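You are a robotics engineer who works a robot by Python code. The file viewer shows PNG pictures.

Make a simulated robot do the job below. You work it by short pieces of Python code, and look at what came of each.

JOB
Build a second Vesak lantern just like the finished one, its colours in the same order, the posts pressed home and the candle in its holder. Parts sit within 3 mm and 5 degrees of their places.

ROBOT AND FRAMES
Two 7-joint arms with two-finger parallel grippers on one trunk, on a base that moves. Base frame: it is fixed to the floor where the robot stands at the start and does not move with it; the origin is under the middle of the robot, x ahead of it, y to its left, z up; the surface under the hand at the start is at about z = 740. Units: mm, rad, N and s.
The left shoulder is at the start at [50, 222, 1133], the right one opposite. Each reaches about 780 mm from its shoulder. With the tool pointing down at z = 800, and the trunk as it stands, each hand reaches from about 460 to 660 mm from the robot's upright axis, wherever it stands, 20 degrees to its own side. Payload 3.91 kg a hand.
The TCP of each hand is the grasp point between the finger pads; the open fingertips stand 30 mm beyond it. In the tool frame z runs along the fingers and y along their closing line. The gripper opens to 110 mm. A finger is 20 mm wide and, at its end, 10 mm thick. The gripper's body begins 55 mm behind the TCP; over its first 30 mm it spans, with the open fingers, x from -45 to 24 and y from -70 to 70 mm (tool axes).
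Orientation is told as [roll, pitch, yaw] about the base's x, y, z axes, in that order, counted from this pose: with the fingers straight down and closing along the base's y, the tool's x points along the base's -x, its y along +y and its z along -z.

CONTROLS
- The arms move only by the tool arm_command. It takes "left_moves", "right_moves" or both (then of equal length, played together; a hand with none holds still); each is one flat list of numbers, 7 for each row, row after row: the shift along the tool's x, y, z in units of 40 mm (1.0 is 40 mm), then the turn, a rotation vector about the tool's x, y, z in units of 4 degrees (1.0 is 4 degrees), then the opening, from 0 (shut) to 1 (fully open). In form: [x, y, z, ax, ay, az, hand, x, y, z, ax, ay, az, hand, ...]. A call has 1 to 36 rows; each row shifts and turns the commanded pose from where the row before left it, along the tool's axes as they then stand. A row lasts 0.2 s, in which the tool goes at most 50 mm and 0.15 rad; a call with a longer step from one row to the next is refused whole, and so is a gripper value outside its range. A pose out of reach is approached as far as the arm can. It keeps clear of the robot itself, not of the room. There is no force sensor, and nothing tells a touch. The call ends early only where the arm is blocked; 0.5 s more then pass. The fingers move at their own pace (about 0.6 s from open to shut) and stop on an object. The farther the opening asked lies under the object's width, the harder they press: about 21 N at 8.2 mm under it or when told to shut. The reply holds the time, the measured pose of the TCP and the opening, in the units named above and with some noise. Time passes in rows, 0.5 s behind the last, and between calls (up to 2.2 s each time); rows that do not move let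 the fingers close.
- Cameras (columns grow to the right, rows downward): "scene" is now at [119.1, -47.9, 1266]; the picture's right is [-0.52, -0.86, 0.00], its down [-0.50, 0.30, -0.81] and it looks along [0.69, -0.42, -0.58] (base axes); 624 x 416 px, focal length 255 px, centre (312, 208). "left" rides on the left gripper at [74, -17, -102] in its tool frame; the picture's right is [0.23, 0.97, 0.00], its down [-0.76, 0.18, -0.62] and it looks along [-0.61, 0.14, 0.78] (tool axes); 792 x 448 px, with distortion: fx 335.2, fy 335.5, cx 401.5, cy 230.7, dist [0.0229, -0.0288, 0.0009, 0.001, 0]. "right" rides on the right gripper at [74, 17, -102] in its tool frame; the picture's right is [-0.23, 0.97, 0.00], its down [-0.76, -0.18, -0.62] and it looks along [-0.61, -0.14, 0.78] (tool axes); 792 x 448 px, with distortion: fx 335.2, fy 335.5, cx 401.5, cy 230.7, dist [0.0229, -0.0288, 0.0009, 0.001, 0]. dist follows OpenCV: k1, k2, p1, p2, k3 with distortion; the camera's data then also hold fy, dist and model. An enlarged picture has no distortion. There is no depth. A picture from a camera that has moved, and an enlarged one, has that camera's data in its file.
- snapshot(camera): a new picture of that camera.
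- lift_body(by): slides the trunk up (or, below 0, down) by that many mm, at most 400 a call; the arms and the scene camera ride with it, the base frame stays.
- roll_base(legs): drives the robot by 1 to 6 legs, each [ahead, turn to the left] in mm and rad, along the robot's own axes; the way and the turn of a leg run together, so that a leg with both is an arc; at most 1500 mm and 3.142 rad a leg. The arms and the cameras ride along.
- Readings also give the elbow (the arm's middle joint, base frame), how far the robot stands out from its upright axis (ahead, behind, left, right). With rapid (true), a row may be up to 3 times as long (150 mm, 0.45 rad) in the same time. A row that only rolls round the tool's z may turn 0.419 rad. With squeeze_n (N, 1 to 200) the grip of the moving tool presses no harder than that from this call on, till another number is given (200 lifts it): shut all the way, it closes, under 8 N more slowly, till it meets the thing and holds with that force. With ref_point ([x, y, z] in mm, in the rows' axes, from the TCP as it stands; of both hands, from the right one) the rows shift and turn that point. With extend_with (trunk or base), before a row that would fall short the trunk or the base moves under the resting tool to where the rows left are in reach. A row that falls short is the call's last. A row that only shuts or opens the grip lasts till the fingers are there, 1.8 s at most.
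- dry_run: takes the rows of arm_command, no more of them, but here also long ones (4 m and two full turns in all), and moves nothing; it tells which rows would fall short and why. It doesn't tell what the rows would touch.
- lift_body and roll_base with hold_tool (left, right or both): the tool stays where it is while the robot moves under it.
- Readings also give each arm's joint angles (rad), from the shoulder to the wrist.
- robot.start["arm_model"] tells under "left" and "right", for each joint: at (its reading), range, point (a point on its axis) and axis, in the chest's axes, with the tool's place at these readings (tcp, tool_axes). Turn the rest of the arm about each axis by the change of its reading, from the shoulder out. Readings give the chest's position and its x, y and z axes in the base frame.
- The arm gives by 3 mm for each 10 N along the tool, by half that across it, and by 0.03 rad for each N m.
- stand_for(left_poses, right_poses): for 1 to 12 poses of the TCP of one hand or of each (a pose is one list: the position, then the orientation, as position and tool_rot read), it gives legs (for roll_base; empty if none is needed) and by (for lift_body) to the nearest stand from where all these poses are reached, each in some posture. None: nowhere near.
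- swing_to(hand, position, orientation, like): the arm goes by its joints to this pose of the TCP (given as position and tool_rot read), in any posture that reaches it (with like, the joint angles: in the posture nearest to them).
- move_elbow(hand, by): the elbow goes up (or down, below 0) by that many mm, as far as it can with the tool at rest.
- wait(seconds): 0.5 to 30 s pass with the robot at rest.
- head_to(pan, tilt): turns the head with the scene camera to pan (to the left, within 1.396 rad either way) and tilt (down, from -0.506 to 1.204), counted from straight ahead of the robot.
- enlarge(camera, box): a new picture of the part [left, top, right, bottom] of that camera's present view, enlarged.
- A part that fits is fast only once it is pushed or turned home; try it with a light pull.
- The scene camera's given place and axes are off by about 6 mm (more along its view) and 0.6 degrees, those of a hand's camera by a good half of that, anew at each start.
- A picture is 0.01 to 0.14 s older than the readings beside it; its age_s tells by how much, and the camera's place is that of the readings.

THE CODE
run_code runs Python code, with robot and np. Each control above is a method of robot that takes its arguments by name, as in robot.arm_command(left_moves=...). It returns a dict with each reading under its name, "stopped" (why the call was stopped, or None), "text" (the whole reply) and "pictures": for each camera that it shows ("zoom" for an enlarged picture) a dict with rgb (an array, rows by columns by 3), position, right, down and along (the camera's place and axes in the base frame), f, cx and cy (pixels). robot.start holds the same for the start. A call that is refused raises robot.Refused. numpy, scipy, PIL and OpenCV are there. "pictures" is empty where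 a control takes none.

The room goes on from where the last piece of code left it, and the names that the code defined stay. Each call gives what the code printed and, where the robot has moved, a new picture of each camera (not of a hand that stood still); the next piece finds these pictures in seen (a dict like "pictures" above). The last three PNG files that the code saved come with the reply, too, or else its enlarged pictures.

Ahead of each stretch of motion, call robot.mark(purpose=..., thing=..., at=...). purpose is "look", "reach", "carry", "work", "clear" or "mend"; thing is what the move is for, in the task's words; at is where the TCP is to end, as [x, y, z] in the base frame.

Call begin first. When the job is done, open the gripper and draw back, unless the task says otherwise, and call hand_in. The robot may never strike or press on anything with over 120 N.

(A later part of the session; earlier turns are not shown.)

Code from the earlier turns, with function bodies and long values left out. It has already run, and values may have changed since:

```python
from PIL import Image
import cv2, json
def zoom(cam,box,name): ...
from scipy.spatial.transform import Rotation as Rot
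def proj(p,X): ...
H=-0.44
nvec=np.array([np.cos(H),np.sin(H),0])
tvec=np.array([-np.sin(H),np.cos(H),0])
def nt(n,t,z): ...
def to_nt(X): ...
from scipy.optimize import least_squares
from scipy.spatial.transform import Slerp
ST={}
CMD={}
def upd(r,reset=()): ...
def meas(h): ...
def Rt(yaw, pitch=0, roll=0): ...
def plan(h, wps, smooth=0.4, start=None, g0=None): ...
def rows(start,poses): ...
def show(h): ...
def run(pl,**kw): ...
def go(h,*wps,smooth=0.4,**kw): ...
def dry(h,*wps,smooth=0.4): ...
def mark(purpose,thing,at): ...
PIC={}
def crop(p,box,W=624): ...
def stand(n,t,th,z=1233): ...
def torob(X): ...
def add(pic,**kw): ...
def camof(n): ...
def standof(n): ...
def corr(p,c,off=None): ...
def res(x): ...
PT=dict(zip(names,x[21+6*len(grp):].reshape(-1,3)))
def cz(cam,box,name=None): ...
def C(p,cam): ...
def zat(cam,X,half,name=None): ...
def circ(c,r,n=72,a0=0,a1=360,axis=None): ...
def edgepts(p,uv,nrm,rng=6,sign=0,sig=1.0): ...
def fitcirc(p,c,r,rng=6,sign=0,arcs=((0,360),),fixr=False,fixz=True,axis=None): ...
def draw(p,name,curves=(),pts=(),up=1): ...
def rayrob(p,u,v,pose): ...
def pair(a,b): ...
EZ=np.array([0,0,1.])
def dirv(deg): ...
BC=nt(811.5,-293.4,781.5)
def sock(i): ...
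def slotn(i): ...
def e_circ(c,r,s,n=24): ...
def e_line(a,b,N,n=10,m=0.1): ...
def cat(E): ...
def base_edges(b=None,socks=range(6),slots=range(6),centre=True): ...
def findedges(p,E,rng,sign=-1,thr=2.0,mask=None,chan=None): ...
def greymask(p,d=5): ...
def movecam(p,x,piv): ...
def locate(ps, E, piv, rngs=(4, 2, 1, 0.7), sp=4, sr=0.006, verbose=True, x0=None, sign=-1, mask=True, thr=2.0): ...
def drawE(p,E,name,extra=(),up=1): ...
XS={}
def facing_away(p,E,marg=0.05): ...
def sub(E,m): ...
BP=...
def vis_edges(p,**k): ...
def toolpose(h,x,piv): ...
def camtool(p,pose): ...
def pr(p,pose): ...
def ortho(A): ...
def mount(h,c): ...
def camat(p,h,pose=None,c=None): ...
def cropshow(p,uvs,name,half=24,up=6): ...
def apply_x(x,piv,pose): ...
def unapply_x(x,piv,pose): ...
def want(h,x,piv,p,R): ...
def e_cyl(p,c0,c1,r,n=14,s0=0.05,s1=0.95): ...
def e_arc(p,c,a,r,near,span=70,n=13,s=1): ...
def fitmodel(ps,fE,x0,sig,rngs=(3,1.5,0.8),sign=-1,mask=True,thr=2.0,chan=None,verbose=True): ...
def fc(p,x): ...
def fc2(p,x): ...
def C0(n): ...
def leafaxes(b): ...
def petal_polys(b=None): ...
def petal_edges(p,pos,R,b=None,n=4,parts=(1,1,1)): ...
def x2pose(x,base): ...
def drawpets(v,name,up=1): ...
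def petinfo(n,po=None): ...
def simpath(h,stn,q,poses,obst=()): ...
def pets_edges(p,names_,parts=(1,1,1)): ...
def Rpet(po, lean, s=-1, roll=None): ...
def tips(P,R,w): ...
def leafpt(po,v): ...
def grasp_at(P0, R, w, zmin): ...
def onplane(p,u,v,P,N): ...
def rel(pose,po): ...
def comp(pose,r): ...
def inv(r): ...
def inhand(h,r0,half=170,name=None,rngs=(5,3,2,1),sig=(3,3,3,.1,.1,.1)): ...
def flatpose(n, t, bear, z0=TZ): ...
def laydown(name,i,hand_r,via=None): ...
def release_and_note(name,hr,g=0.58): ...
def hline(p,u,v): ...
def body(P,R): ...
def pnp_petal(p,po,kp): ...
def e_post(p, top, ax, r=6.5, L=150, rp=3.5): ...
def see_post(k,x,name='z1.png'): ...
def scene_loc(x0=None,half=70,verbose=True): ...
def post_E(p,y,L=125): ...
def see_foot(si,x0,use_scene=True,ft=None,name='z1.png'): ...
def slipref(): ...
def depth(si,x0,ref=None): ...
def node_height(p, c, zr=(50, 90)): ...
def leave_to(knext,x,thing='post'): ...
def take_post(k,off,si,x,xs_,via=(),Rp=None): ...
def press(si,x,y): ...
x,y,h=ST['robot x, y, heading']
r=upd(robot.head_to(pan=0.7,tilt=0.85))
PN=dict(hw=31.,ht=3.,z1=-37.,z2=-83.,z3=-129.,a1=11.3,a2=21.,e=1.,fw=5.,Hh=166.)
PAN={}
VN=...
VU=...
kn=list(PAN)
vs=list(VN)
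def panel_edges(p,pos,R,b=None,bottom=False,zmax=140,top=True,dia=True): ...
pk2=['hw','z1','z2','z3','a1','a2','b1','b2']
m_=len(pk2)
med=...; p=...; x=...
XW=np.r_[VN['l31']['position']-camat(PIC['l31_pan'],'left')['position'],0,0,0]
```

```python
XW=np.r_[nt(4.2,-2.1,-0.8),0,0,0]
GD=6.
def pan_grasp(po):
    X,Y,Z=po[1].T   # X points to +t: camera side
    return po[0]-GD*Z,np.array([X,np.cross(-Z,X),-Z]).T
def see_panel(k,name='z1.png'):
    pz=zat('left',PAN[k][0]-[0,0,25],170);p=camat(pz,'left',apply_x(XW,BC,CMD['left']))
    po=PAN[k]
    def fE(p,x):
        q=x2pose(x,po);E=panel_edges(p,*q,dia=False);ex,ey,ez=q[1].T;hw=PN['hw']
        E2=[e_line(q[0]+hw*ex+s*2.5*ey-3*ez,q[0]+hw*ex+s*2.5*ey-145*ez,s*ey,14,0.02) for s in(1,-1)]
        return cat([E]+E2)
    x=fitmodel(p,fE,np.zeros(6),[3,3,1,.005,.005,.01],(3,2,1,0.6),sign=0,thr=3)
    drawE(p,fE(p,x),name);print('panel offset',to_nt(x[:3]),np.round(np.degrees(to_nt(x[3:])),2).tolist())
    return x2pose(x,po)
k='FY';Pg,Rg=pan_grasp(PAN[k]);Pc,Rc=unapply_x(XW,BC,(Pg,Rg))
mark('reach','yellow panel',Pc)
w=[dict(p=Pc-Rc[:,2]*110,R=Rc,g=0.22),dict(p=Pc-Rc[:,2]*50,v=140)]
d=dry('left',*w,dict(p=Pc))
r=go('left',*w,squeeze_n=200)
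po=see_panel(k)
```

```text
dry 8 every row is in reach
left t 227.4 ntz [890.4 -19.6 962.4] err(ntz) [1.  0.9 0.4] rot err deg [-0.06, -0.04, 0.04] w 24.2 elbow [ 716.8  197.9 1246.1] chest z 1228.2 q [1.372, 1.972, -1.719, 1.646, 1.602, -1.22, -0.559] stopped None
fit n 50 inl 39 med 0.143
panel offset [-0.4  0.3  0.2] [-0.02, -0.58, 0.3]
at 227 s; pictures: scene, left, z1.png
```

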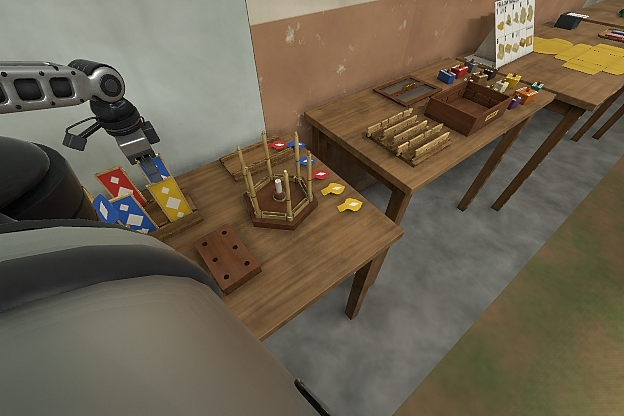

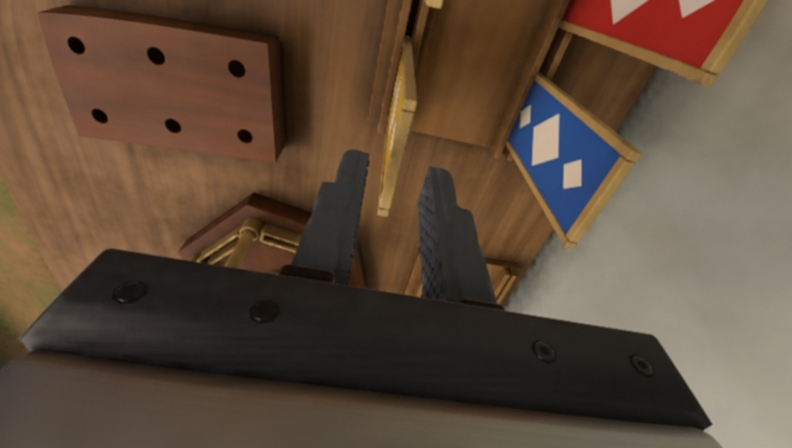

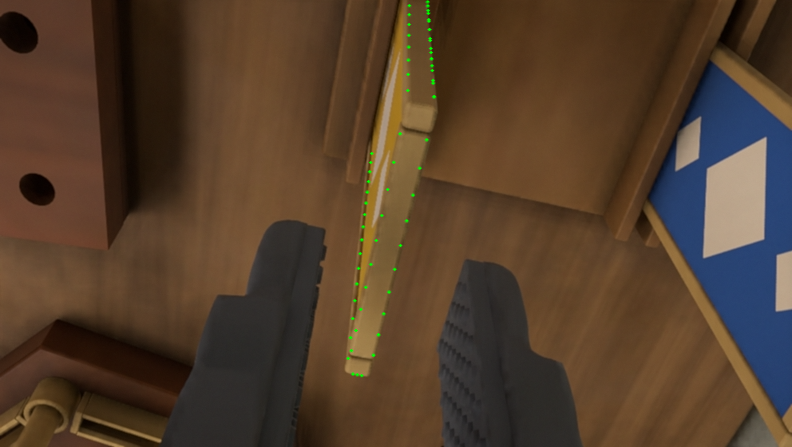

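```python
XL=np.r_[nt(5.7,-3.6,-1.2),0,0,np.radians(0.45)]
SLZ=781.5-1.7
def slot_pose(i,h,yaw):
    X=dirv(yaw+180);return BC+80*dirv(slotn(i))+[0,0,-1.7+h+PN['Hh']],np.array([X,np.cross(EZ,X),EZ]).T
YAW={0:-11.6,1:-71.6,2:-131.6,3:-11.6,4:-71.6,5:-131.6}
HR0=rel(pan_grasp((np.zeros(3),np.eye(3))),(np.zeros(3),np.eye(3)))
def take_panel(k,po,i,name,hr=None,via=()):
    po=(po[0],Slerp([0,1],Rot.from_matrix([PAN[k][1],po[1]]))(0.4).as_matrix())
    Pc,Rc=unapply_x(XW,BC,pan_grasp(po))
    mark('reach',name,Pc)
    go('left',dict(p=Pc-Rc[:,2]*28,R=Rc,v=100),dict(p=Pc,v=80))
    go('left',dict(g=0,T=0.1),smooth=0)
    P2,R2=unapply_x(XL,BC,comp(slot_pose(i,7,YAW[i]),inv(hr or HR0)))
    mark('carry',name,P2-[0,0,22])
    w=[dict(p=Pc-Rc[:,2]*30,v=80),dict(p=np.r_[(Pc-Rc[:,2]*100)[:2],1125],v=220)]+[dict(p=nt(*v,1125)) for v in via]+[dict(p=np.r_[P2[:2],1128],R=R2),dict(p=np.r_[P2[:2],1110],v=110),dict(p=P2+[0,0,18],v=190),dict(p=P2,v=50)]
    d=dry('left',*w)
    if 'every row' in d['text']: return go('left',*w)
r=take_panel('FY',po,3,'yellow panel')
def slotc(i): return BC+80*dirv(slotn(i))-[0,0,1.7]
PIC['l32']=zat('left',slotc(3)*0.7+BC*0.3,210,'z1.png');PIC['l32z']=zat('left',slotc(3),66,'z2.png');PIC['s32']=zat('scene',slotc(3)+[0,0,55],52,'z3.png')
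```

```text
left t 228.9 ntz [890.8 -18.9 914.2] err(ntz) [0.4 1.4 2. ] rot err deg [-0.11, 0.31, -0.13] w 24.2 elbow [ 729.   179.9 1241.9] chest z 1228.2 q [1.342, 1.901, -1.862, 1.585, 1.621, -1.047, -0.559] stopped None
left t 229.4 ntz [891.3 -18.8 914.1] err(ntz) [0.9 1.5 1.9] rot err deg [-0.11, 0.2, -0.08] w 5.2 elbow [ 729.   179.9 1241.9] chest z 1228.2 q [1.342, 1.901, -1.862, 1.583, 1.621, -1.047, -0.559] stopped None
dry 25 every row is in reach
left t 234.9 ntz [ 790.  -367.4  949. ] err(ntz) [0.9 0.6 1. ] rot err deg [-0.02, -0.35, -0.21] w 5.2 elbow [ 732.8  -83.2 1160.4] chest z 1231.3 q [1.152, 0.93, -1.166, 1.087, 1.319, -1.511, 1.227] stopped None
at 235 s; pictures: scene, left, z1.png, z2.png, z3.png
```

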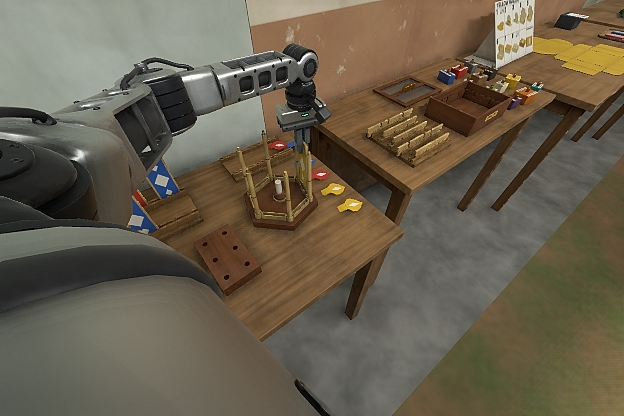

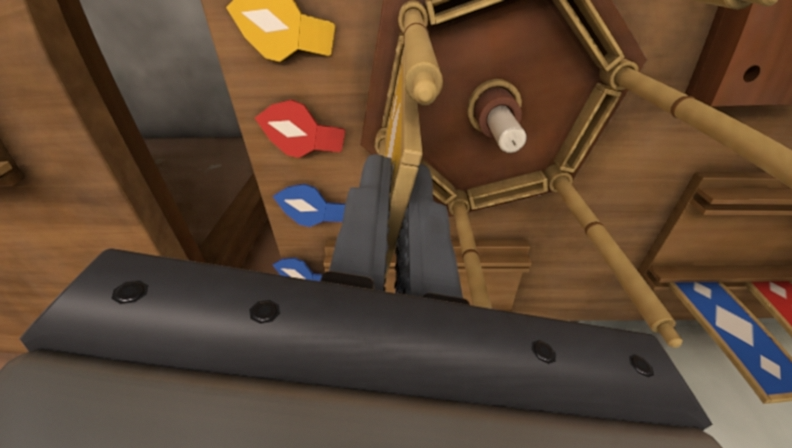

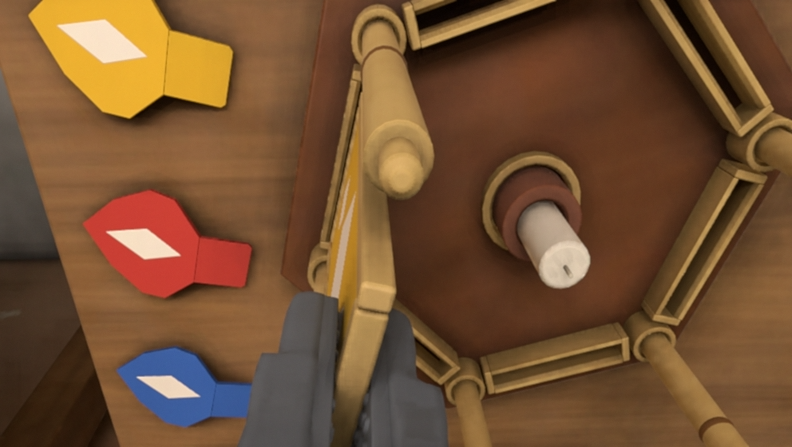

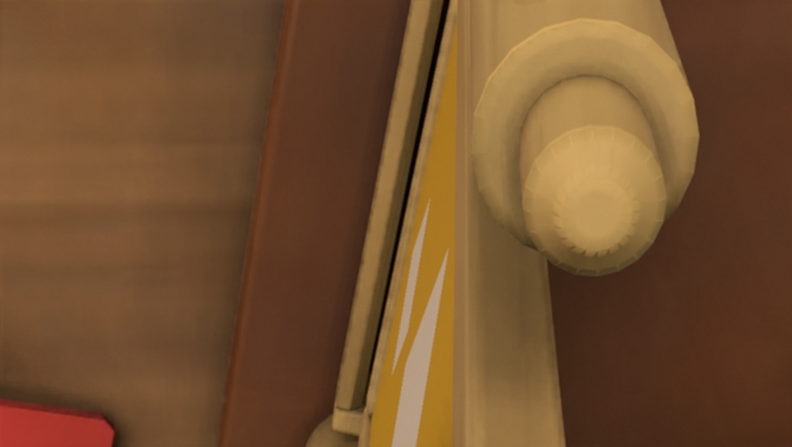

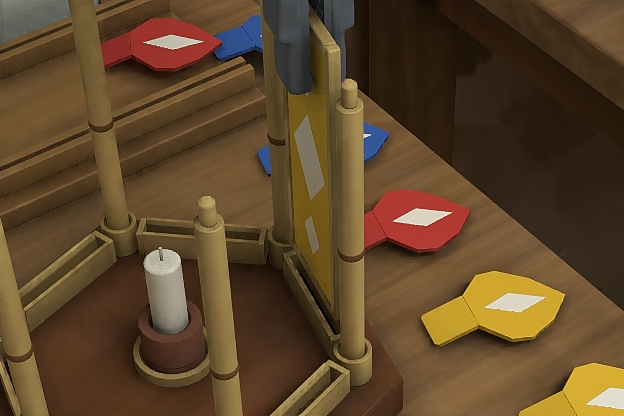

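```python
PLACED=[]   # panel poses in the base's frame
def visible(p,P,panels=None,extra=(),posts=True,mg=1.5):
    o=np.array(p['position']);D=P-o;ok=np.ones(len(P),bool)
    cyl=[(sock(i),6+mg,770,946) for i in range(6)]*(1 if posts else 0)+[(BC,9+mg,780,830),(BC,16+mg/2,770,790.7)]+list(extra)
    for c,r,z0,z1 in cyl:
        a=(D[:,:2]**2).sum(1);b=D[:,:2]@(o-c)[:2];cc=((o-c)[:2]**2).sum()-r*r;dis=b*b-a*cc;sq=np.sqrt(np.clip(dis,0,None))
        s0=np.clip((-b-sq)/a,0,0.985);s1=np.clip((-b+sq)/a,0,0.985);za=o[2]+s0*D[:,2];zb=o[2]+s1*D[:,2]
        ok&=~((dis>0)&(s1>s0)&(np.maximum(za,zb)>z0)&(np.minimum(za,zb)<z1))
    for pos,R in (PLACED if panels is None else panels):
        ol=R.T@(o-pos);Dl=D@R;lo=np.array([-31-mg,-2.5-mg/2,-166]);hi=np.array([31+mg,2.5+mg/2,mg])
        t0=(lo-ol)/(Dl+1e-12);t1=(hi-ol)/(Dl+1e-12);tn=np.minimum(t0,t1).max(1);tf=np.maximum(t0,t1).min(1)
        ok&=~((tn<tf)&(tn<0.985)&(tf>0))
    return ok
def base_E(p,held=()):
    E=vis_edges(p);E=sub(E,visible(p,E[0],PLACED+list(held)))
    E2=cat([e_cyl(p,sock(i)+[0,0,8],sock(i)+[0,0,150],6,10) for i in range(6)]);E2=sub(E2,visible(p,E2[0]+E2[1]*2.0,PLACED+list(held)))
    return cat([E,E2])
def loc_base(p,x0,piv,held=(),rngs=(3,2,1,0.7),verbose=True,**k):
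    return locate(p,base_E(movecam(p,x0,piv),held),piv,rngs,x0=x0,verbose=verbose,**k)
def held_E(p,q,ref):
    # edge choice from the reference pose, points moved with q
    pos,R=ref;cam=R.T@(p['position']-pos);sd=np.sign(cam[1]);ex,ey,ez=np.eye(3);hw=PN['hw']
    E=[panel_edges(p,pos,R,bottom=True,zmax=163,top=False)]
    loc=[]
    if abs(cam[1])<40:
        s=np.sign(cam[0])
        loc+=[e_line(np.array([s*hw,k*2.5,-8]),np.array([s*hw,k*2.5,-160]),k*ey,16,0.02) for k in (1,-1)]
        loc+=[e_line(np.array([s*hw,k*2.5,0]),np.array([s*14,k*2.5,0]),k*ey,5) for k in (1,-1)]
        loc+=[e_line(np.array([s*hw,-2.5,0]),np.array([s*hw,2.5,0]),s*ex,3,0.3)]
        L=cat(loc);E.append((L[0]@R.T+pos,L[1]@R.T,L[2]@R.T))
    E=cat(E);E=sub(E,visible(p,E[0]))
    M=q[1]@R.T
    return (E[0]-pos)@M.T+q[0],E[1]@M.T,E[2]@M.T
def see_held(i,x0,hr,draw_=True):
    global XSC
    piv=slotc(i);q0=comp(apply_x(x0,BC,CMD['left']),hr)
    pw=zat('left',piv*0.6+BC*0.4,230);p=camat(pw,'left');x=loc_base(p,x0,BC,[q0],sr=0.005)
    pose=apply_x(x,BC,CMD['left']);q0=comp(pose,hr)
    ph=camat(zat('left',piv+[0,0,60],90),'left',pose)
    pb=C(zat('scene',BC+[0,0,40],75),'scene');XSC=loc_base(pb,XSC,BC,[q0])
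    ps=movecam(C(zat('scene',piv+[0,0,50],52),'scene'),XSC,BC)
    c0=(q0[0]-q0[1][:,2]*GD,q0[1])
    def mk(y): c=x2pose(y,c0);return c[0]+c[1][:,2]*GD,c[1]
    y=fitmodel([ph,camat(pw,'left',pose),ps],lambda p,y:held_E(p,mk(y),q0),np.zeros(6),[1,1,1.5,.006,.006,.006],(2,1.5,1,0.6),sign=0,thr=3)
    q=mk(y);tg=slot_pose(i,0,YAW[i]);e=rel(tg,q);b=e[0]-e[1][:,2]*PN['Hh']+[0,0,PN['Hh']]
    print('foot in slot axes (along, across, up)',np.round(b,2).tolist(),'turn deg',np.round(np.degrees(Rot.from_matrix(e[1]).as_rotvec()),2).tolist(),'| in-hand change',np.round(pose[1].T@y[:3],2).tolist(),np.round(np.degrees(pose[1].T@y[3:]),2).tolist())
    if draw_:
        sl=base_edges(socks=[],slots=[i],centre=False)[0]
        drawE(ph,held_E(ph,q,q0),'z1.png',[sl]);drawE(ps,held_E(ps,q,q0),'z2.png',[sl],up=2)
    return x,rel(pose,q),b
XSC=XS['s31'].copy()
x,hr,b=see_held(3,XL,HR0)
```

```text
locate n 241 inl 192 med 0.097 shift [6.09, -3.76, -1.4] rot [-0.14, 0.04, 0.14]
locate n 306 inl 244 med 0.107 shift [5.27, -1.69, -1.58] rot [0.04, 0.13, 0.33]
fit n 72 inl 61 med 0.08
foot in slot axes (along, across, up) [-2.13, 0.3, 6.88] turn deg [0.18, 0.84, -0.31] | in-hand change [0.24, -0.15, 0.13] [0.04, -0.85, 0.0]
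at 235 s; pictures: z1.png, z2.png
```

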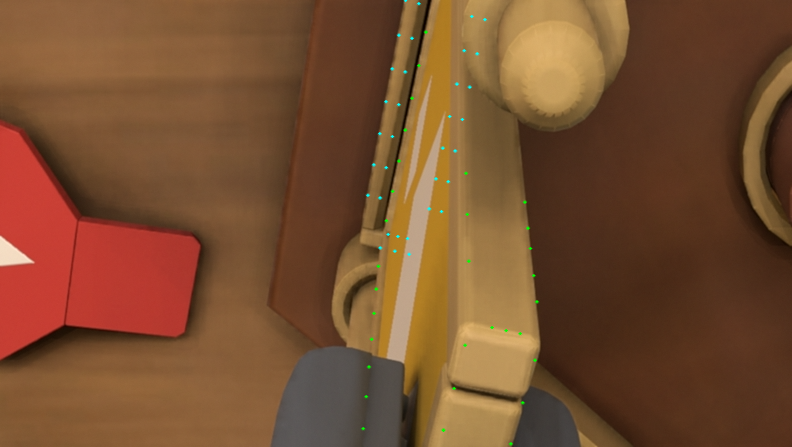

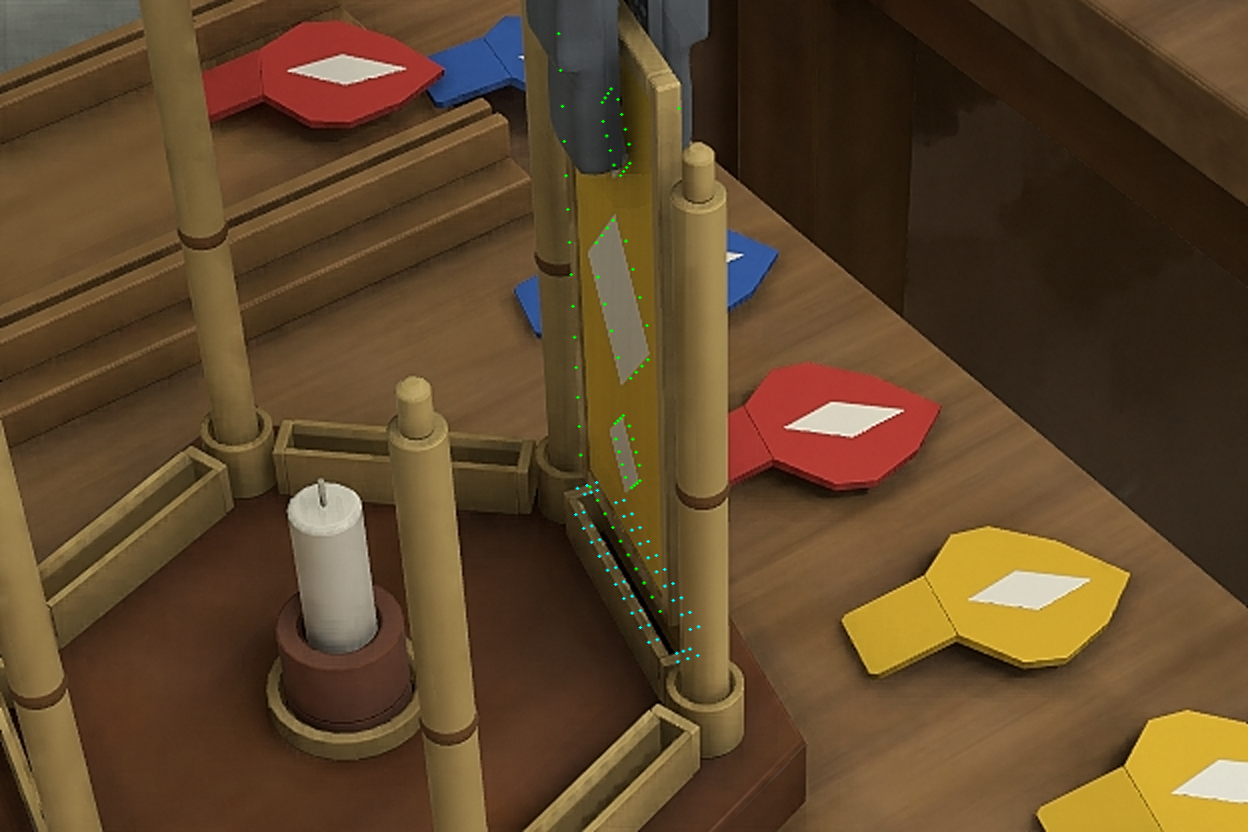

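```python
def panel_wire(q):
    c=lambda x,y,z:q[0]+q[1]@[x,y,z]
    W=[np.array([c(-31,s*2.5,0),c(31,s*2.5,0),c(31,s*2.5,-166),c(-31,s*2.5,-166)]) for s in (1,-1)]
    return W
def dias(q,p):
    sd=np.sign((q[1].T@(p['position']-q[0]))[1])
    return [np.array([q[0]+q[1]@[a*np.cos(t),sd*PN['e'],zc+c*np.sin(t)] for t in np.arange(4)*np.pi/2]) for zc,a,c in ((PN['z2'],PN['a2'],PN['b2']),(PN['z3'],PN['a1'],PN['b1']))]
def slot_wire(i):
    o=dirv(slotn(i));w=dirv(slotn(i)+90);c=slotc(i)
    return np.array([c+a*BP['li']*w+b*BP['wi']*o for a,b in ((1,1),(1,-1),(-1,-1),(-1,1))])
def side(p,box,curvesets,name,up=4):
    out=[]
    for cs in curvesets:
        im=cv2.resize(p['rgb'][box[1]:box[3],box[0]:box[2]],None,fx=up,fy=up,interpolation=cv2.INTER_CUBIC);im=np.ascontiguousarray(np.clip((im/255.)**0.75*255,0,255).astype(np.uint8))
        for j,cv in enumerate(cs):
            uv=(proj(p,cv)-box[:2])*up-0.5;cv2.polylines(im,[np.round(uv*16).astype(np.int32)],True,[(0,255,255),(0,160,0),(0,160,0),(255,0,0),(255,0,0)][j%5],1,cv2.LINE_AA,4)
        out.append(im)
    Image.fromarray(np.hstack(out)).save(name)
pose=apply_x(x,BC,CMD['left']);qa=comp(pose,hr);qb=comp(pose,HR0)
ps=movecam(C(zat('scene',slotc(3)+[0,0,50],52),'scene'),XSC,BC);ph=camat(zat('left',slotc(3),66),'left',pose)
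side(ps,[270,90,370,350],[[],[slot_wire(3)]+panel_wire(qa)+dias(qa,ps),[slot_wire(3)]+panel_wire(qb)+dias(qb,ps)],'z1.png')
side(ph,[320,180,460,447],[[],[slot_wire(3)]+panel_wire(qa)+dias(qa,ph),[slot_wire(3)]+panel_wire(qb)+dias(qb,ph)],'z2.png',3)
```

```text
at 235 s; pictures: z1.png, z2.png
```

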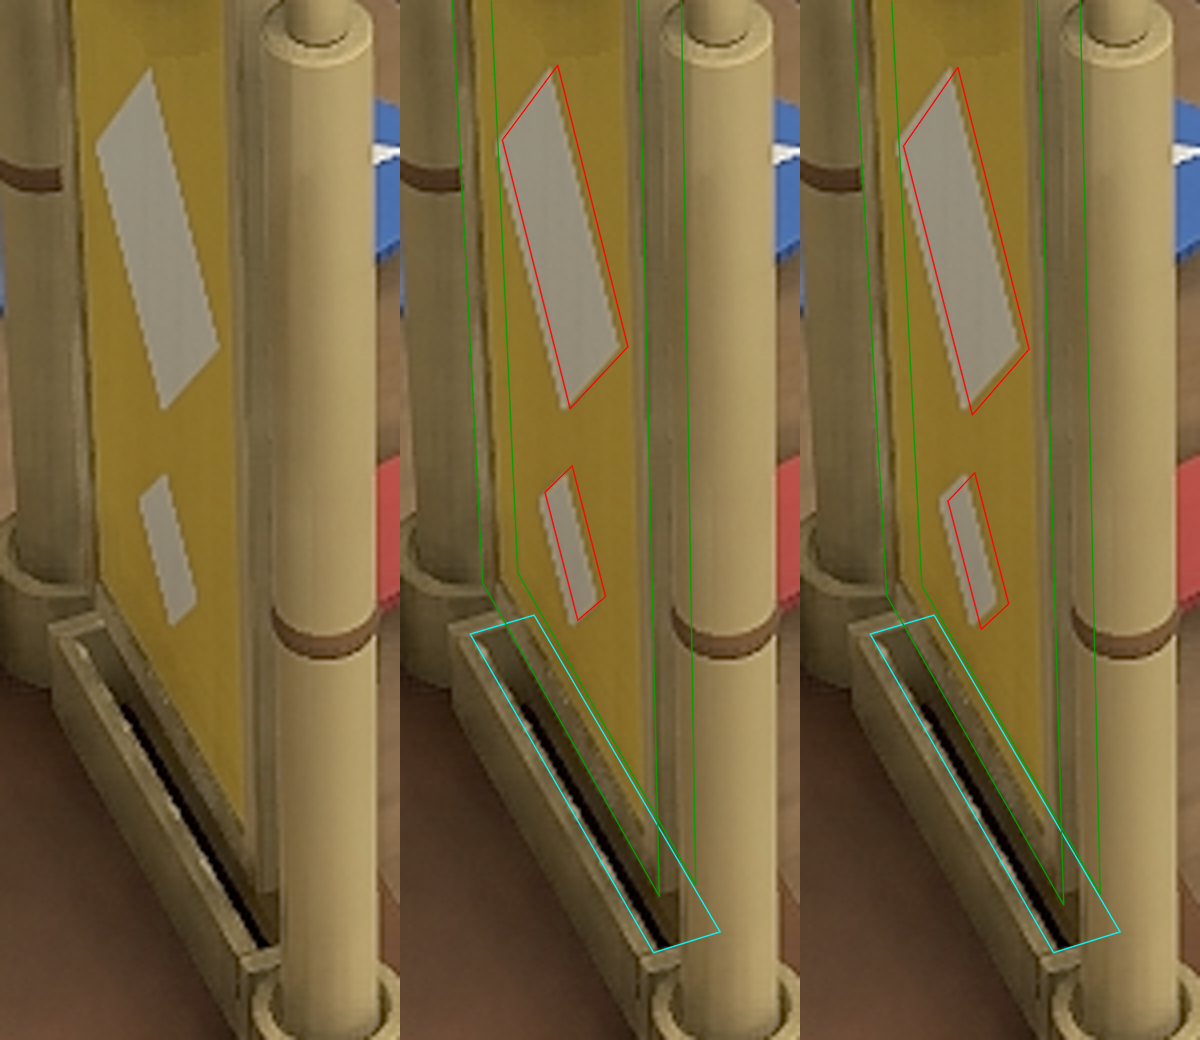

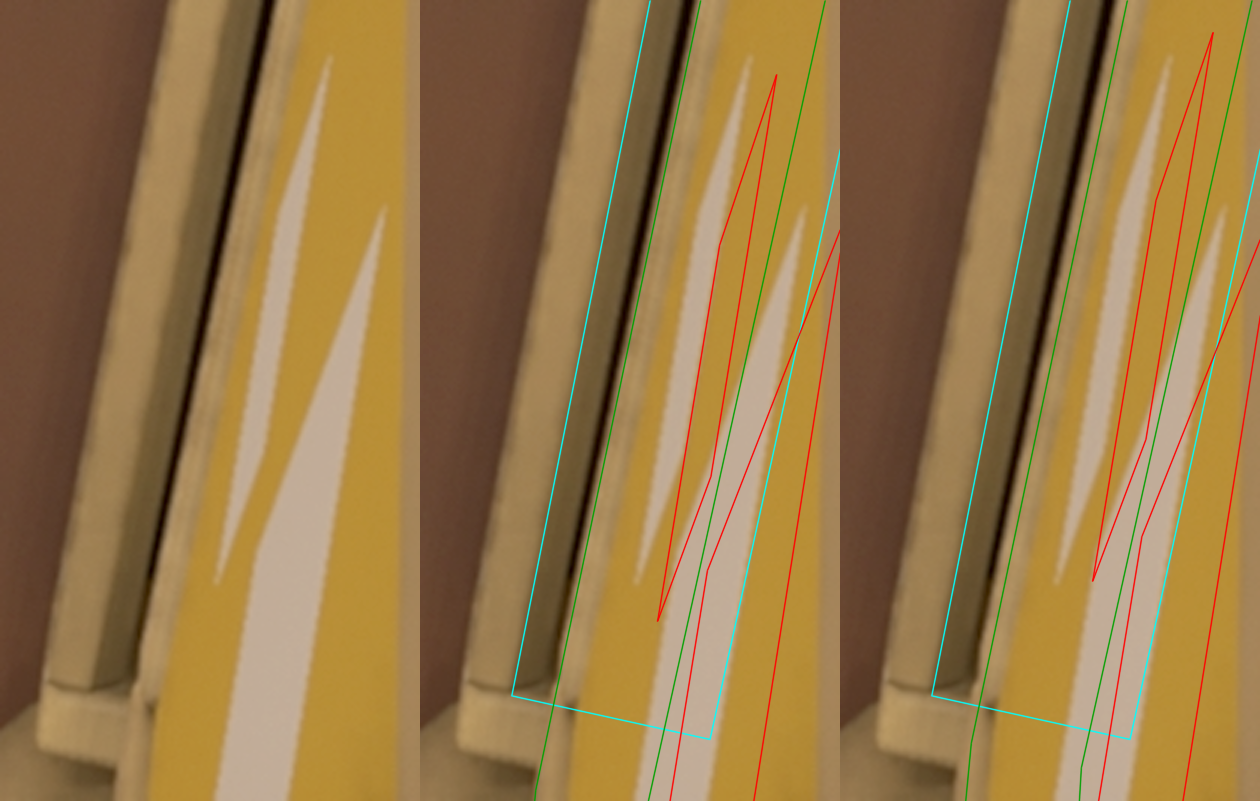

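```python
PN['e']=2.0
def held_E(p,q,ref,e=None):
    pos,R=ref;cam=R.T@(p['position']-pos);sd=np.sign(cam[1]);ex,ey,ez=np.eye(3);hw=PN['hw'];e=PN['e'] if e is None else e
    loc=[]
    for zc,a,c in ((PN['z2'],PN['a2'],PN['b2']),(PN['z3'],PN['a1'],PN['b1'])):
        V=[np.array([a*np.cos(t),sd*PN['e'],zc+c*np.sin(t)]) for t in np.arange(5)*np.pi/2]
        for i in range(4):
            N=(V[i]+V[i+1])/2-[0,sd*PN['e'],zc];loc.append(e_line(V[i],V[i+1],N/np.linalg.norm(N),7,0.2))
    nd=sum(len(l[0]) for l in loc)
    loc.append(e_line(np.array([-hw,sd*2.4,-166]),np.array([hw,sd*2.4,-166]),-ez,10))
    if abs(cam[1])<40:
        s=np.sign(cam[0])
        loc+=[e_line(np.array([s*hw,-sd*2.4,-8]),np.array([s*hw,-sd*2.4,-160]),-sd*ey,16,0.02)]
        loc+=[e_line(np.array([s*hw,-2.5,0]),np.array([s*hw,2.5,0]),s*ex,4,0.3)]
    else:
        for s in (1,-1):
            yy=(-sd if (cam[0]-s*hw)*s>0 else sd)*2.3;loc.append(e_line(np.array([s*hw,yy,-40]),np.array([s*hw,yy,-163]),s*ex,10,0.02))
    L=cat(loc);ok=visible(p,L[0]@R.T+pos);L[0][:nd,1]+=sd*(e-PN['e']);L=sub(L,ok)
    return L[0]@q[1].T+q[0],L[1]@q[1].T,L[2]@q[1].T
def see_held(i,x0,hr):
    global XSC
    piv=slotc(i);q0=comp(apply_x(x0,BC,CMD['left']),hr)
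    pw=zat('left',piv*0.6+BC*0.4,230);p=camat(pw,'left');x=loc_base(p,x0,BC,[q0],sr=0.005)
    pose=apply_x(x,BC,CMD['left']);q0=comp(pose,hr)
    ph=camat(zat('left',piv+[0,0,25],75),'left',pose)
    pb=C(zat('scene',BC+[0,0,40],75),'scene');XSC=loc_base(pb,XSC,BC,[q0])
    ps=movecam(C(zat('scene',piv+[0,0,50],52),'scene'),XSC,BC)
    c0=(q0[0]-q0[1][:,2]*GD,q0[1])
    def mk(y): c=x2pose(y,c0);return c[0]+c[1][:,2]*GD,c[1]
    y=fitmodel([ph,camat(pw,'left',pose),ps],lambda p,y:held_E(p,mk(y),q0,y[6]),np.r_[np.zeros(6),PN['e']],[1,1,1.5,.008,.008,.008,0.3],(1.2,0.9,0.6,0.4),sign=0,thr=3)
    q=mk(y);tg=slot_pose(i,0,YAW[i]);e=rel(tg,q);b=e[0]-e[1][:,2]*PN['Hh']+[0,0,PN['Hh']]
    print('e',y[6].round(2),'foot in slot axes (along, across, up)',np.round(b,2).tolist(),'turn deg',np.round(np.degrees(Rot.from_matrix(e[1]).as_rotvec()),2).tolist(),'| in-hand change',np.round(pose[1].T@y[:3],2).tolist(),np.round(np.degrees(pose[1].T@y[3:6]),2).tolist())
    out=[]
    for p_,hw_,hh_,up in ((ph,110,200,2),(ps,80,133,3)):
        u,v=proj(p_,q[0]-q[1][:,2]*125)[0];Hh,W=p_['rgb'].shape[:2];u=int(np.clip(u,hw_,W-hw_));v=int(np.clip(v,hh_,Hh-hh_))
        side(p_,[u-hw_,v-hh_,u+hw_,v+hh_],[[slot_wire(i)]+panel_wire(q)+dias(q,p_)],'tmp.jpg',up);out.append(np.array(Image.open('tmp.jpg'))[:798])
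    Image.fromarray(np.hstack(out)).save('z1.png')
    return x,rel(pose,q),b
x,hr,b=see_held(3,x,HR0)
```

```text
locate n 242 inl 191 med 0.097 shift [6.09, -3.76, -1.4] rot [-0.14, 0.04, 0.14]
locate n 309 inl 246 med 0.107 shift [5.25, -1.68, -1.56] rot [0.04, 0.13, 0.33]
fit n 165 inl 150 med 0.059
e 1.95 foot in slot axes (along, across, up) [-0.76, 0.13, 7.1] turn deg [0.1, 0.28, -0.59] | in-hand change [0.05, -0.23, -0.09] [-0.04, -0.29, 0.28]
at 235 s; pictures: z1.png
```

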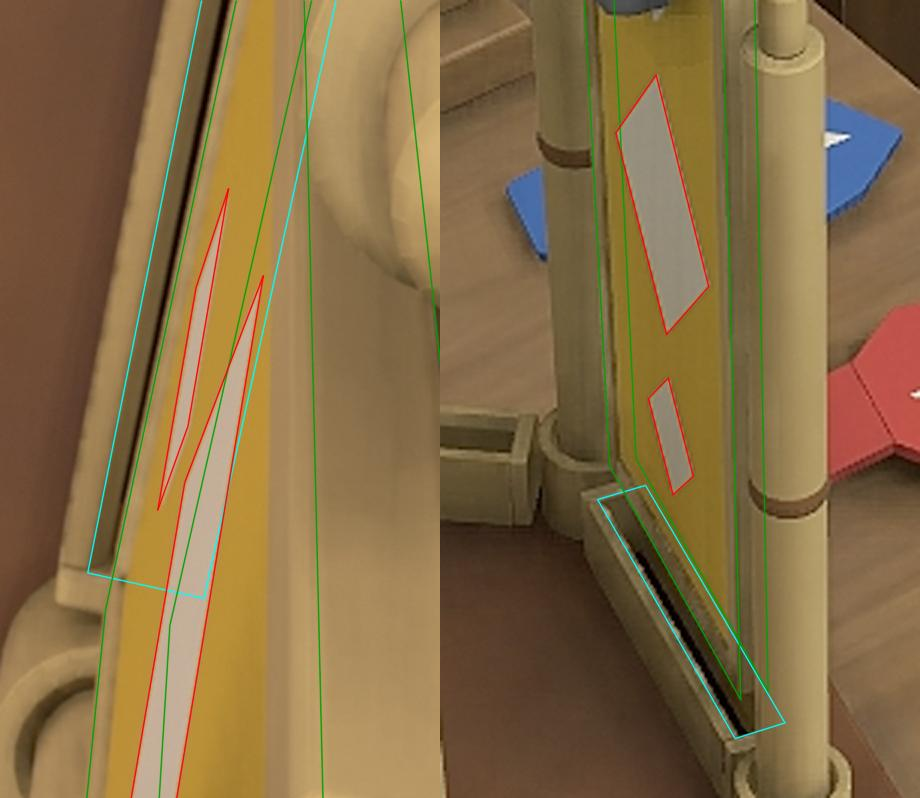

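```python
PN['e']=1.95
def seat_panel(i,x,hr,name):
    def tgt(h): return unapply_x(x,BC,comp(slot_pose(i,h,YAW[i]),inv(hr)))
    P1,R1=tgt(2.5);P2,_=tgt(-4);P3,_=tgt(-16.3)
    mark('carry',name,P3)
    go('left',dict(p=P1,R=R1,v=20),dict(p=P2,v=20),smooth=0.2)
    x2,hr2,b=see_held(i,x,hr)
    if b[2]>-2.3: print('caught');return x2,hr2,False
    go('left',dict(p=P3+[0,0,-4-b[2]],v=30),smooth=0.2)
    x3,hr3,b=see_held(i,x2,hr2)
    return x3,hr3,b[2]<-14
x3,hr3,ok=seat_panel(3,x,hr,'yellow panel')
```

```text
left t 235.9 ntz [ 789.6 -367.7  936.8] err(ntz) [ 0.5  0.4 -0.1] rot err deg [0.11, -0.08, -0.23] w 5.2 elbow [ 729.1  -85.2 1157.2] chest z 1231.3 q [1.136, 0.913, -1.164, 1.056, 1.319, -1.494, 1.218] stopped None
locate n 238 inl 187 med 0.125 shift [5.91, -3.74, -0.76] rot [-0.01, 0.07, 0.05]
locate n 305 inl 248 med 0.104 shift [5.13, -1.62, -1.34] rot [0.03, 0.16, 0.33]
fit n 179 inl 157 med 0.061
e 1.89 foot in slot axes (along, across, up) [-0.73, 0.17, -3.3] turn deg [-0.04, 0.46, 0.11] | in-hand change [0.41, 0.05, -0.22] [0.08, -0.51, -0.2]
left t 237.1 ntz [ 790.1 -367.6  925.1] err(ntz) [1.  0.5 1.2] rot err deg [0.11, -0.08, -0.23] w 5.2 elbow [ 726.   -88.7 1155.2] chest z 1231.3 q [1.115, 0.901, -1.166, 1.037, 1.316, -1.468, 1.211] stopped None
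locate n 231 inl 192 med 0.112 shift [5.68, -3.74, -0.55] rot [-0.0, 0.08, 0.05]
locate n 306 inl 246 med 0.105 shift [5.1, -1.64, -1.35] rot [0.04, 0.15, 0.32]
fit n 157 inl 140 med 0.058
e 2.0 foot in slot axes (along, across, up) [0.32, 0.14, -15.89] turn deg [-0.07, 0.22, 0.02] | in-hand change [0.16, -0.01, -0.2] [-0.02, 0.23, 0.09]
at 237 s; pictures: scene, left, z1.png
```

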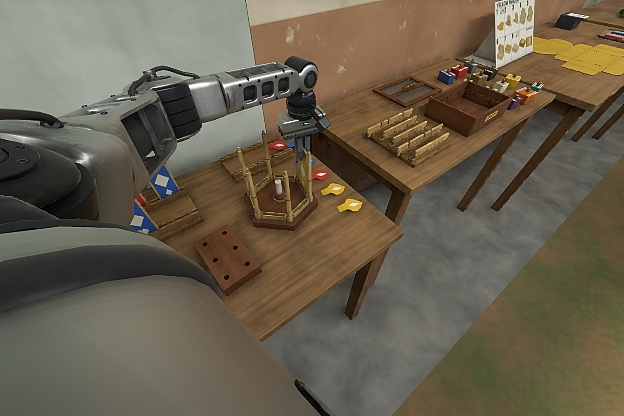

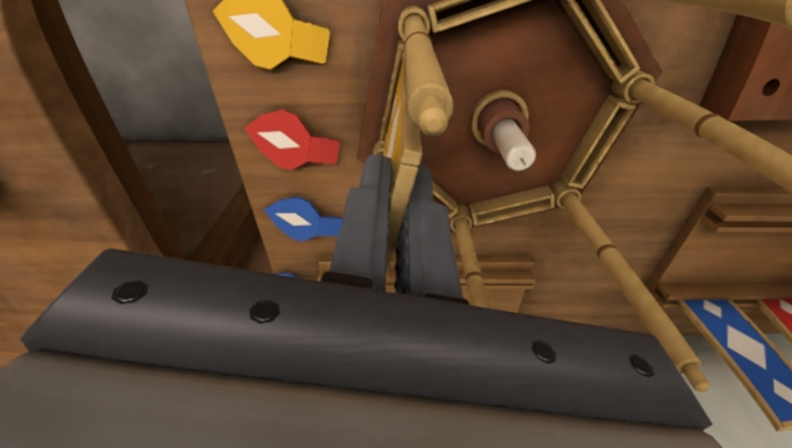

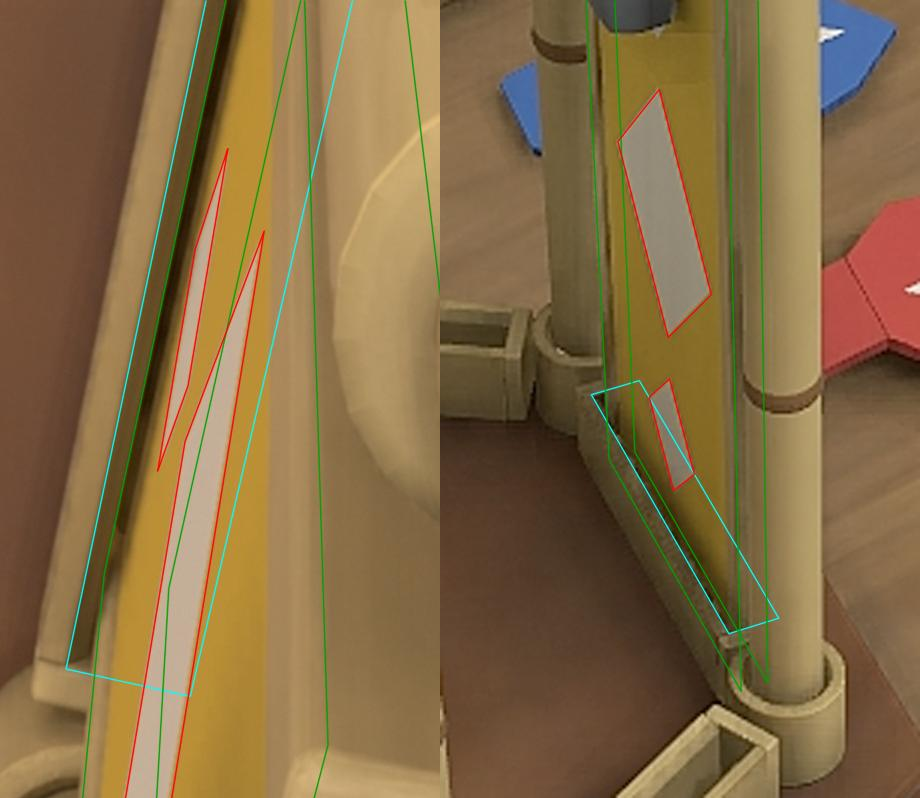

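```python
p0=CMD['left'][0]
go('left',dict(p=p0+[0,0,-2],v=10),smooth=0)
mark('clear','yellow panel',p0+[0,0,70])
go('left',dict(p=p0,T=0.1),dict(g=0.2,T=0.35),smooth=0)
x4,hr4,b=see_held(3,x3,hr3)
```

```text
left t 237.5 ntz [ 790.1 -367.1  925. ] err(ntz) [1.  1.  3.1] rot err deg [-0.11, -0.03, -0.34] w 5.2 elbow [ 726.7  -89.  1152.2] chest z 1231.4 q [1.114, 0.902, -1.164, 1.037, 1.316, -1.464, 1.21] stopped None
left t 238.6 ntz [ 790.1 -367.1  924.9] err(ntz) [1. 1. 1.] rot err deg [-0.1, -0.27, 0.06] w 22.3 elbow [ 727.1  -86.2 1151.6] chest z 1231.3 q [1.112, 0.904, -1.164, 1.042, 1.314, -1.464, 1.216] stopped None
locate n 217 inl 183 med 0.117 shift [5.46, -3.62, -1.16] rot [-0.12, 0.04, 0.25]
locate n 305 inl 248 med 0.098 shift [5.09, -1.65, -1.31] rot [0.03, 0.15, 0.33]
fit n 165 inl 152 med 0.07
e 2.07 foot in slot axes (along, across, up) [0.46, 0.17, -16.27] turn deg [0.03, 0.29, 0.11] | in-hand change [0.23, -0.05, -0.1] [-0.0, -0.01, 0.11]
at 239 s; pictures: scene, left, z1.png
```

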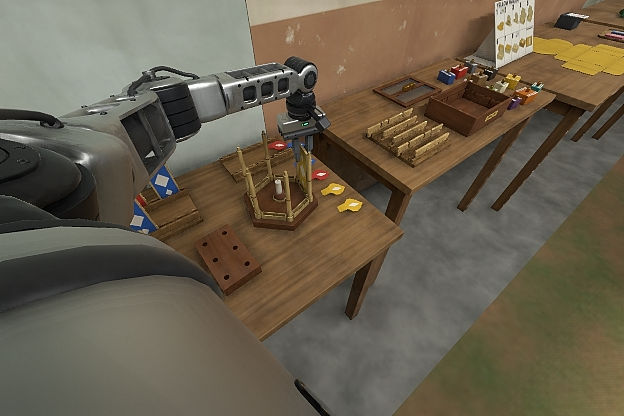

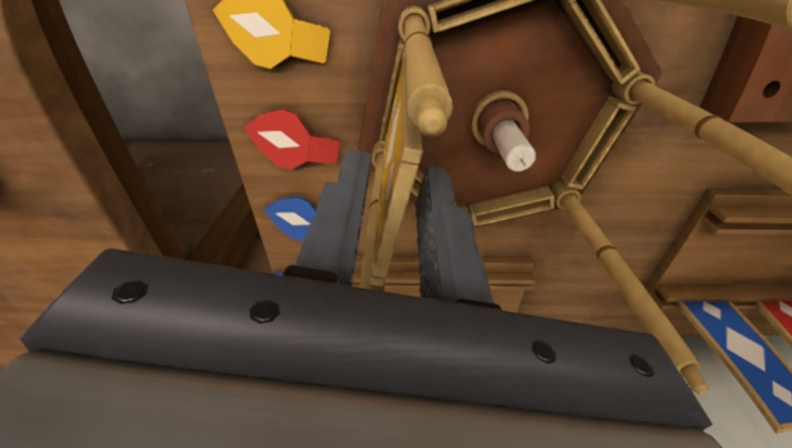

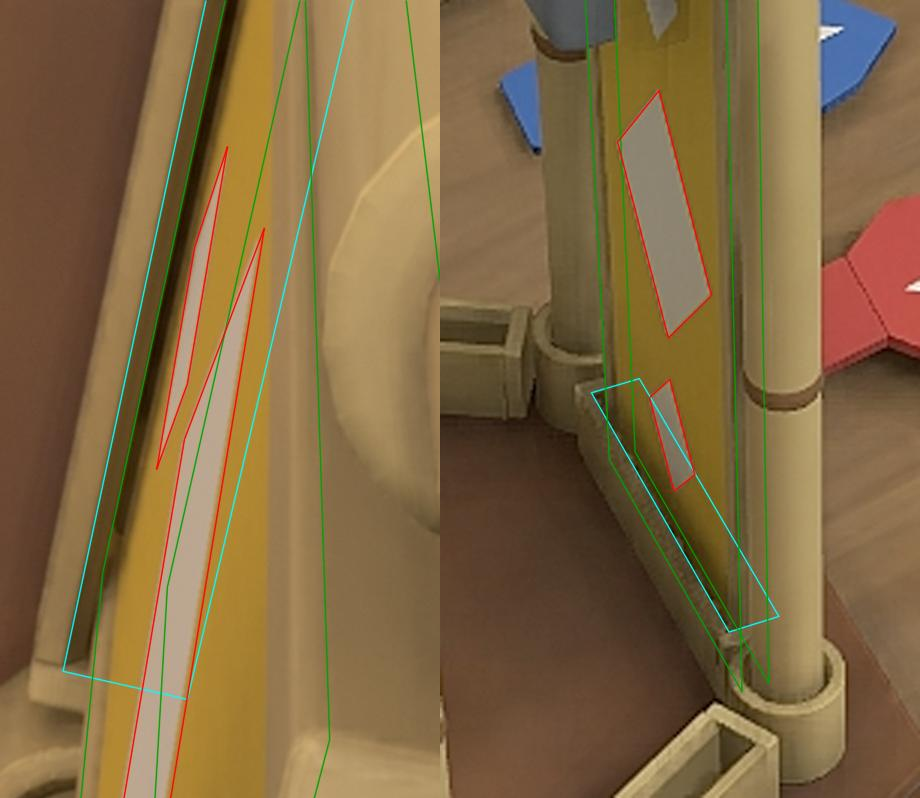

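```python
PLACED.append(slot_pose(3,-16,YAW[3]))
XL=np.r_[nt(5.8,-3.7,-1.1),0,0,np.radians(0.25)]
def to_panel(k,name,via=()):
    p0=CMD['left'][0];Pc,Rc=unapply_x(XW,BC,pan_grasp(PAN[k]))
    mark('reach',name,Pc)
    w=[dict(p=np.r_[p0[:2],1010],v=160)]+[dict(p=nt(*v)) for v in via]+[dict(p=np.r_[(Pc-Rc[:,2]*100)[:2],1012],R=Rc,g=0.22),dict(p=Pc-Rc[:,2]*50,v=140)]
    d=dry('left',*w,dict(p=Pc))
    if 'every row' in d['text']:
        go('left',*w);return see_panel(k,'z3.png')
HR0=(HR0[0]+[0.2,-0.2,0],Rot.from_rotvec(np.radians([0,-0.4,0.2])).as_matrix()@HR0[1])
po=to_panel('BB','blue panel')
if po is not None and np.linalg.norm(po[0]-PAN['BB'][0])<4:
    r=take_panel('BB',po,2,'blue panel')
    x,hr,b=see_held(2,XL,HR0)
```

```text
dry 19 every row is in reach
left t 242.6 ntz [999.6 -17.3 963. ] err(ntz) [0.  1.  0.8] rot err deg [-0.17, -0.01, -0.05] w 23.1 elbow [ 755.4  116.1 1240.2] chest z 1227.7 q [0.878, 1.686, -1.342, 0.981, 1.887, -1.215, -0.97] stopped None
fit n 54 inl 45 med 0.112
panel offset [-0.9  2.1  0.9] [-0.0, -0.45, 0.15]
left t 243.9 ntz [1000.2  -13.9  913.8] err(ntz) [0.3 2.3 0.8] rot err deg [-0.05, 0.12, 0.01] w 23.1 elbow [ 758.5   99.1 1225.3] chest z 1227.7 q [0.815, 1.609, -1.438, 0.904, 1.997, -1.089, -1.023] stopped None
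left t 244.5 ntz [1000.3  -14.1  913.9] err(ntz) [0.4 2.1 0.9] rot err deg [-0.11, -0.06, -0.16] w 5.3 elbow [ 758.5   99.1 1225.3] chest z 1227.7 q [0.815, 1.611, -1.438, 0.908, 1.993, -1.087, -1.021] stopped None
dry 24 every row is in reach
left t 249.9 ntz [ 865.6 -340.6  949.5] err(ntz) [0.3 2.7 1.6] rot err deg [-0.08, -0.0, -0.07] w 5.5 elbow [ 725.3  -91.9 1146.9] chest z 1233.5 q [1.058, 0.874, -0.822, 0.801, 1.1, -1.581, -1.171] stopped None
locate n 186 inl 150 med 0.111 shift [6.09, -2.49, -0.06] rot [0.19, -0.22, 0.24]
locate n 295 inl 250 med 0.096 shift [5.37, -1.69, -1.72] rot [-0.0, 0.1, 0.34]
fit n 140 inl 130 med 0.073
e 1.73 foot in slot axes (along, across, up) [0.89, 0.77, 7.85] turn deg [-0.08, -0.31, -0.05] | in-hand change [-0.21, -0.27, 0.24] [-0.03, 0.02, 0.04]
at 250 s; pictures: scene, left, z3.png, z1.png
```

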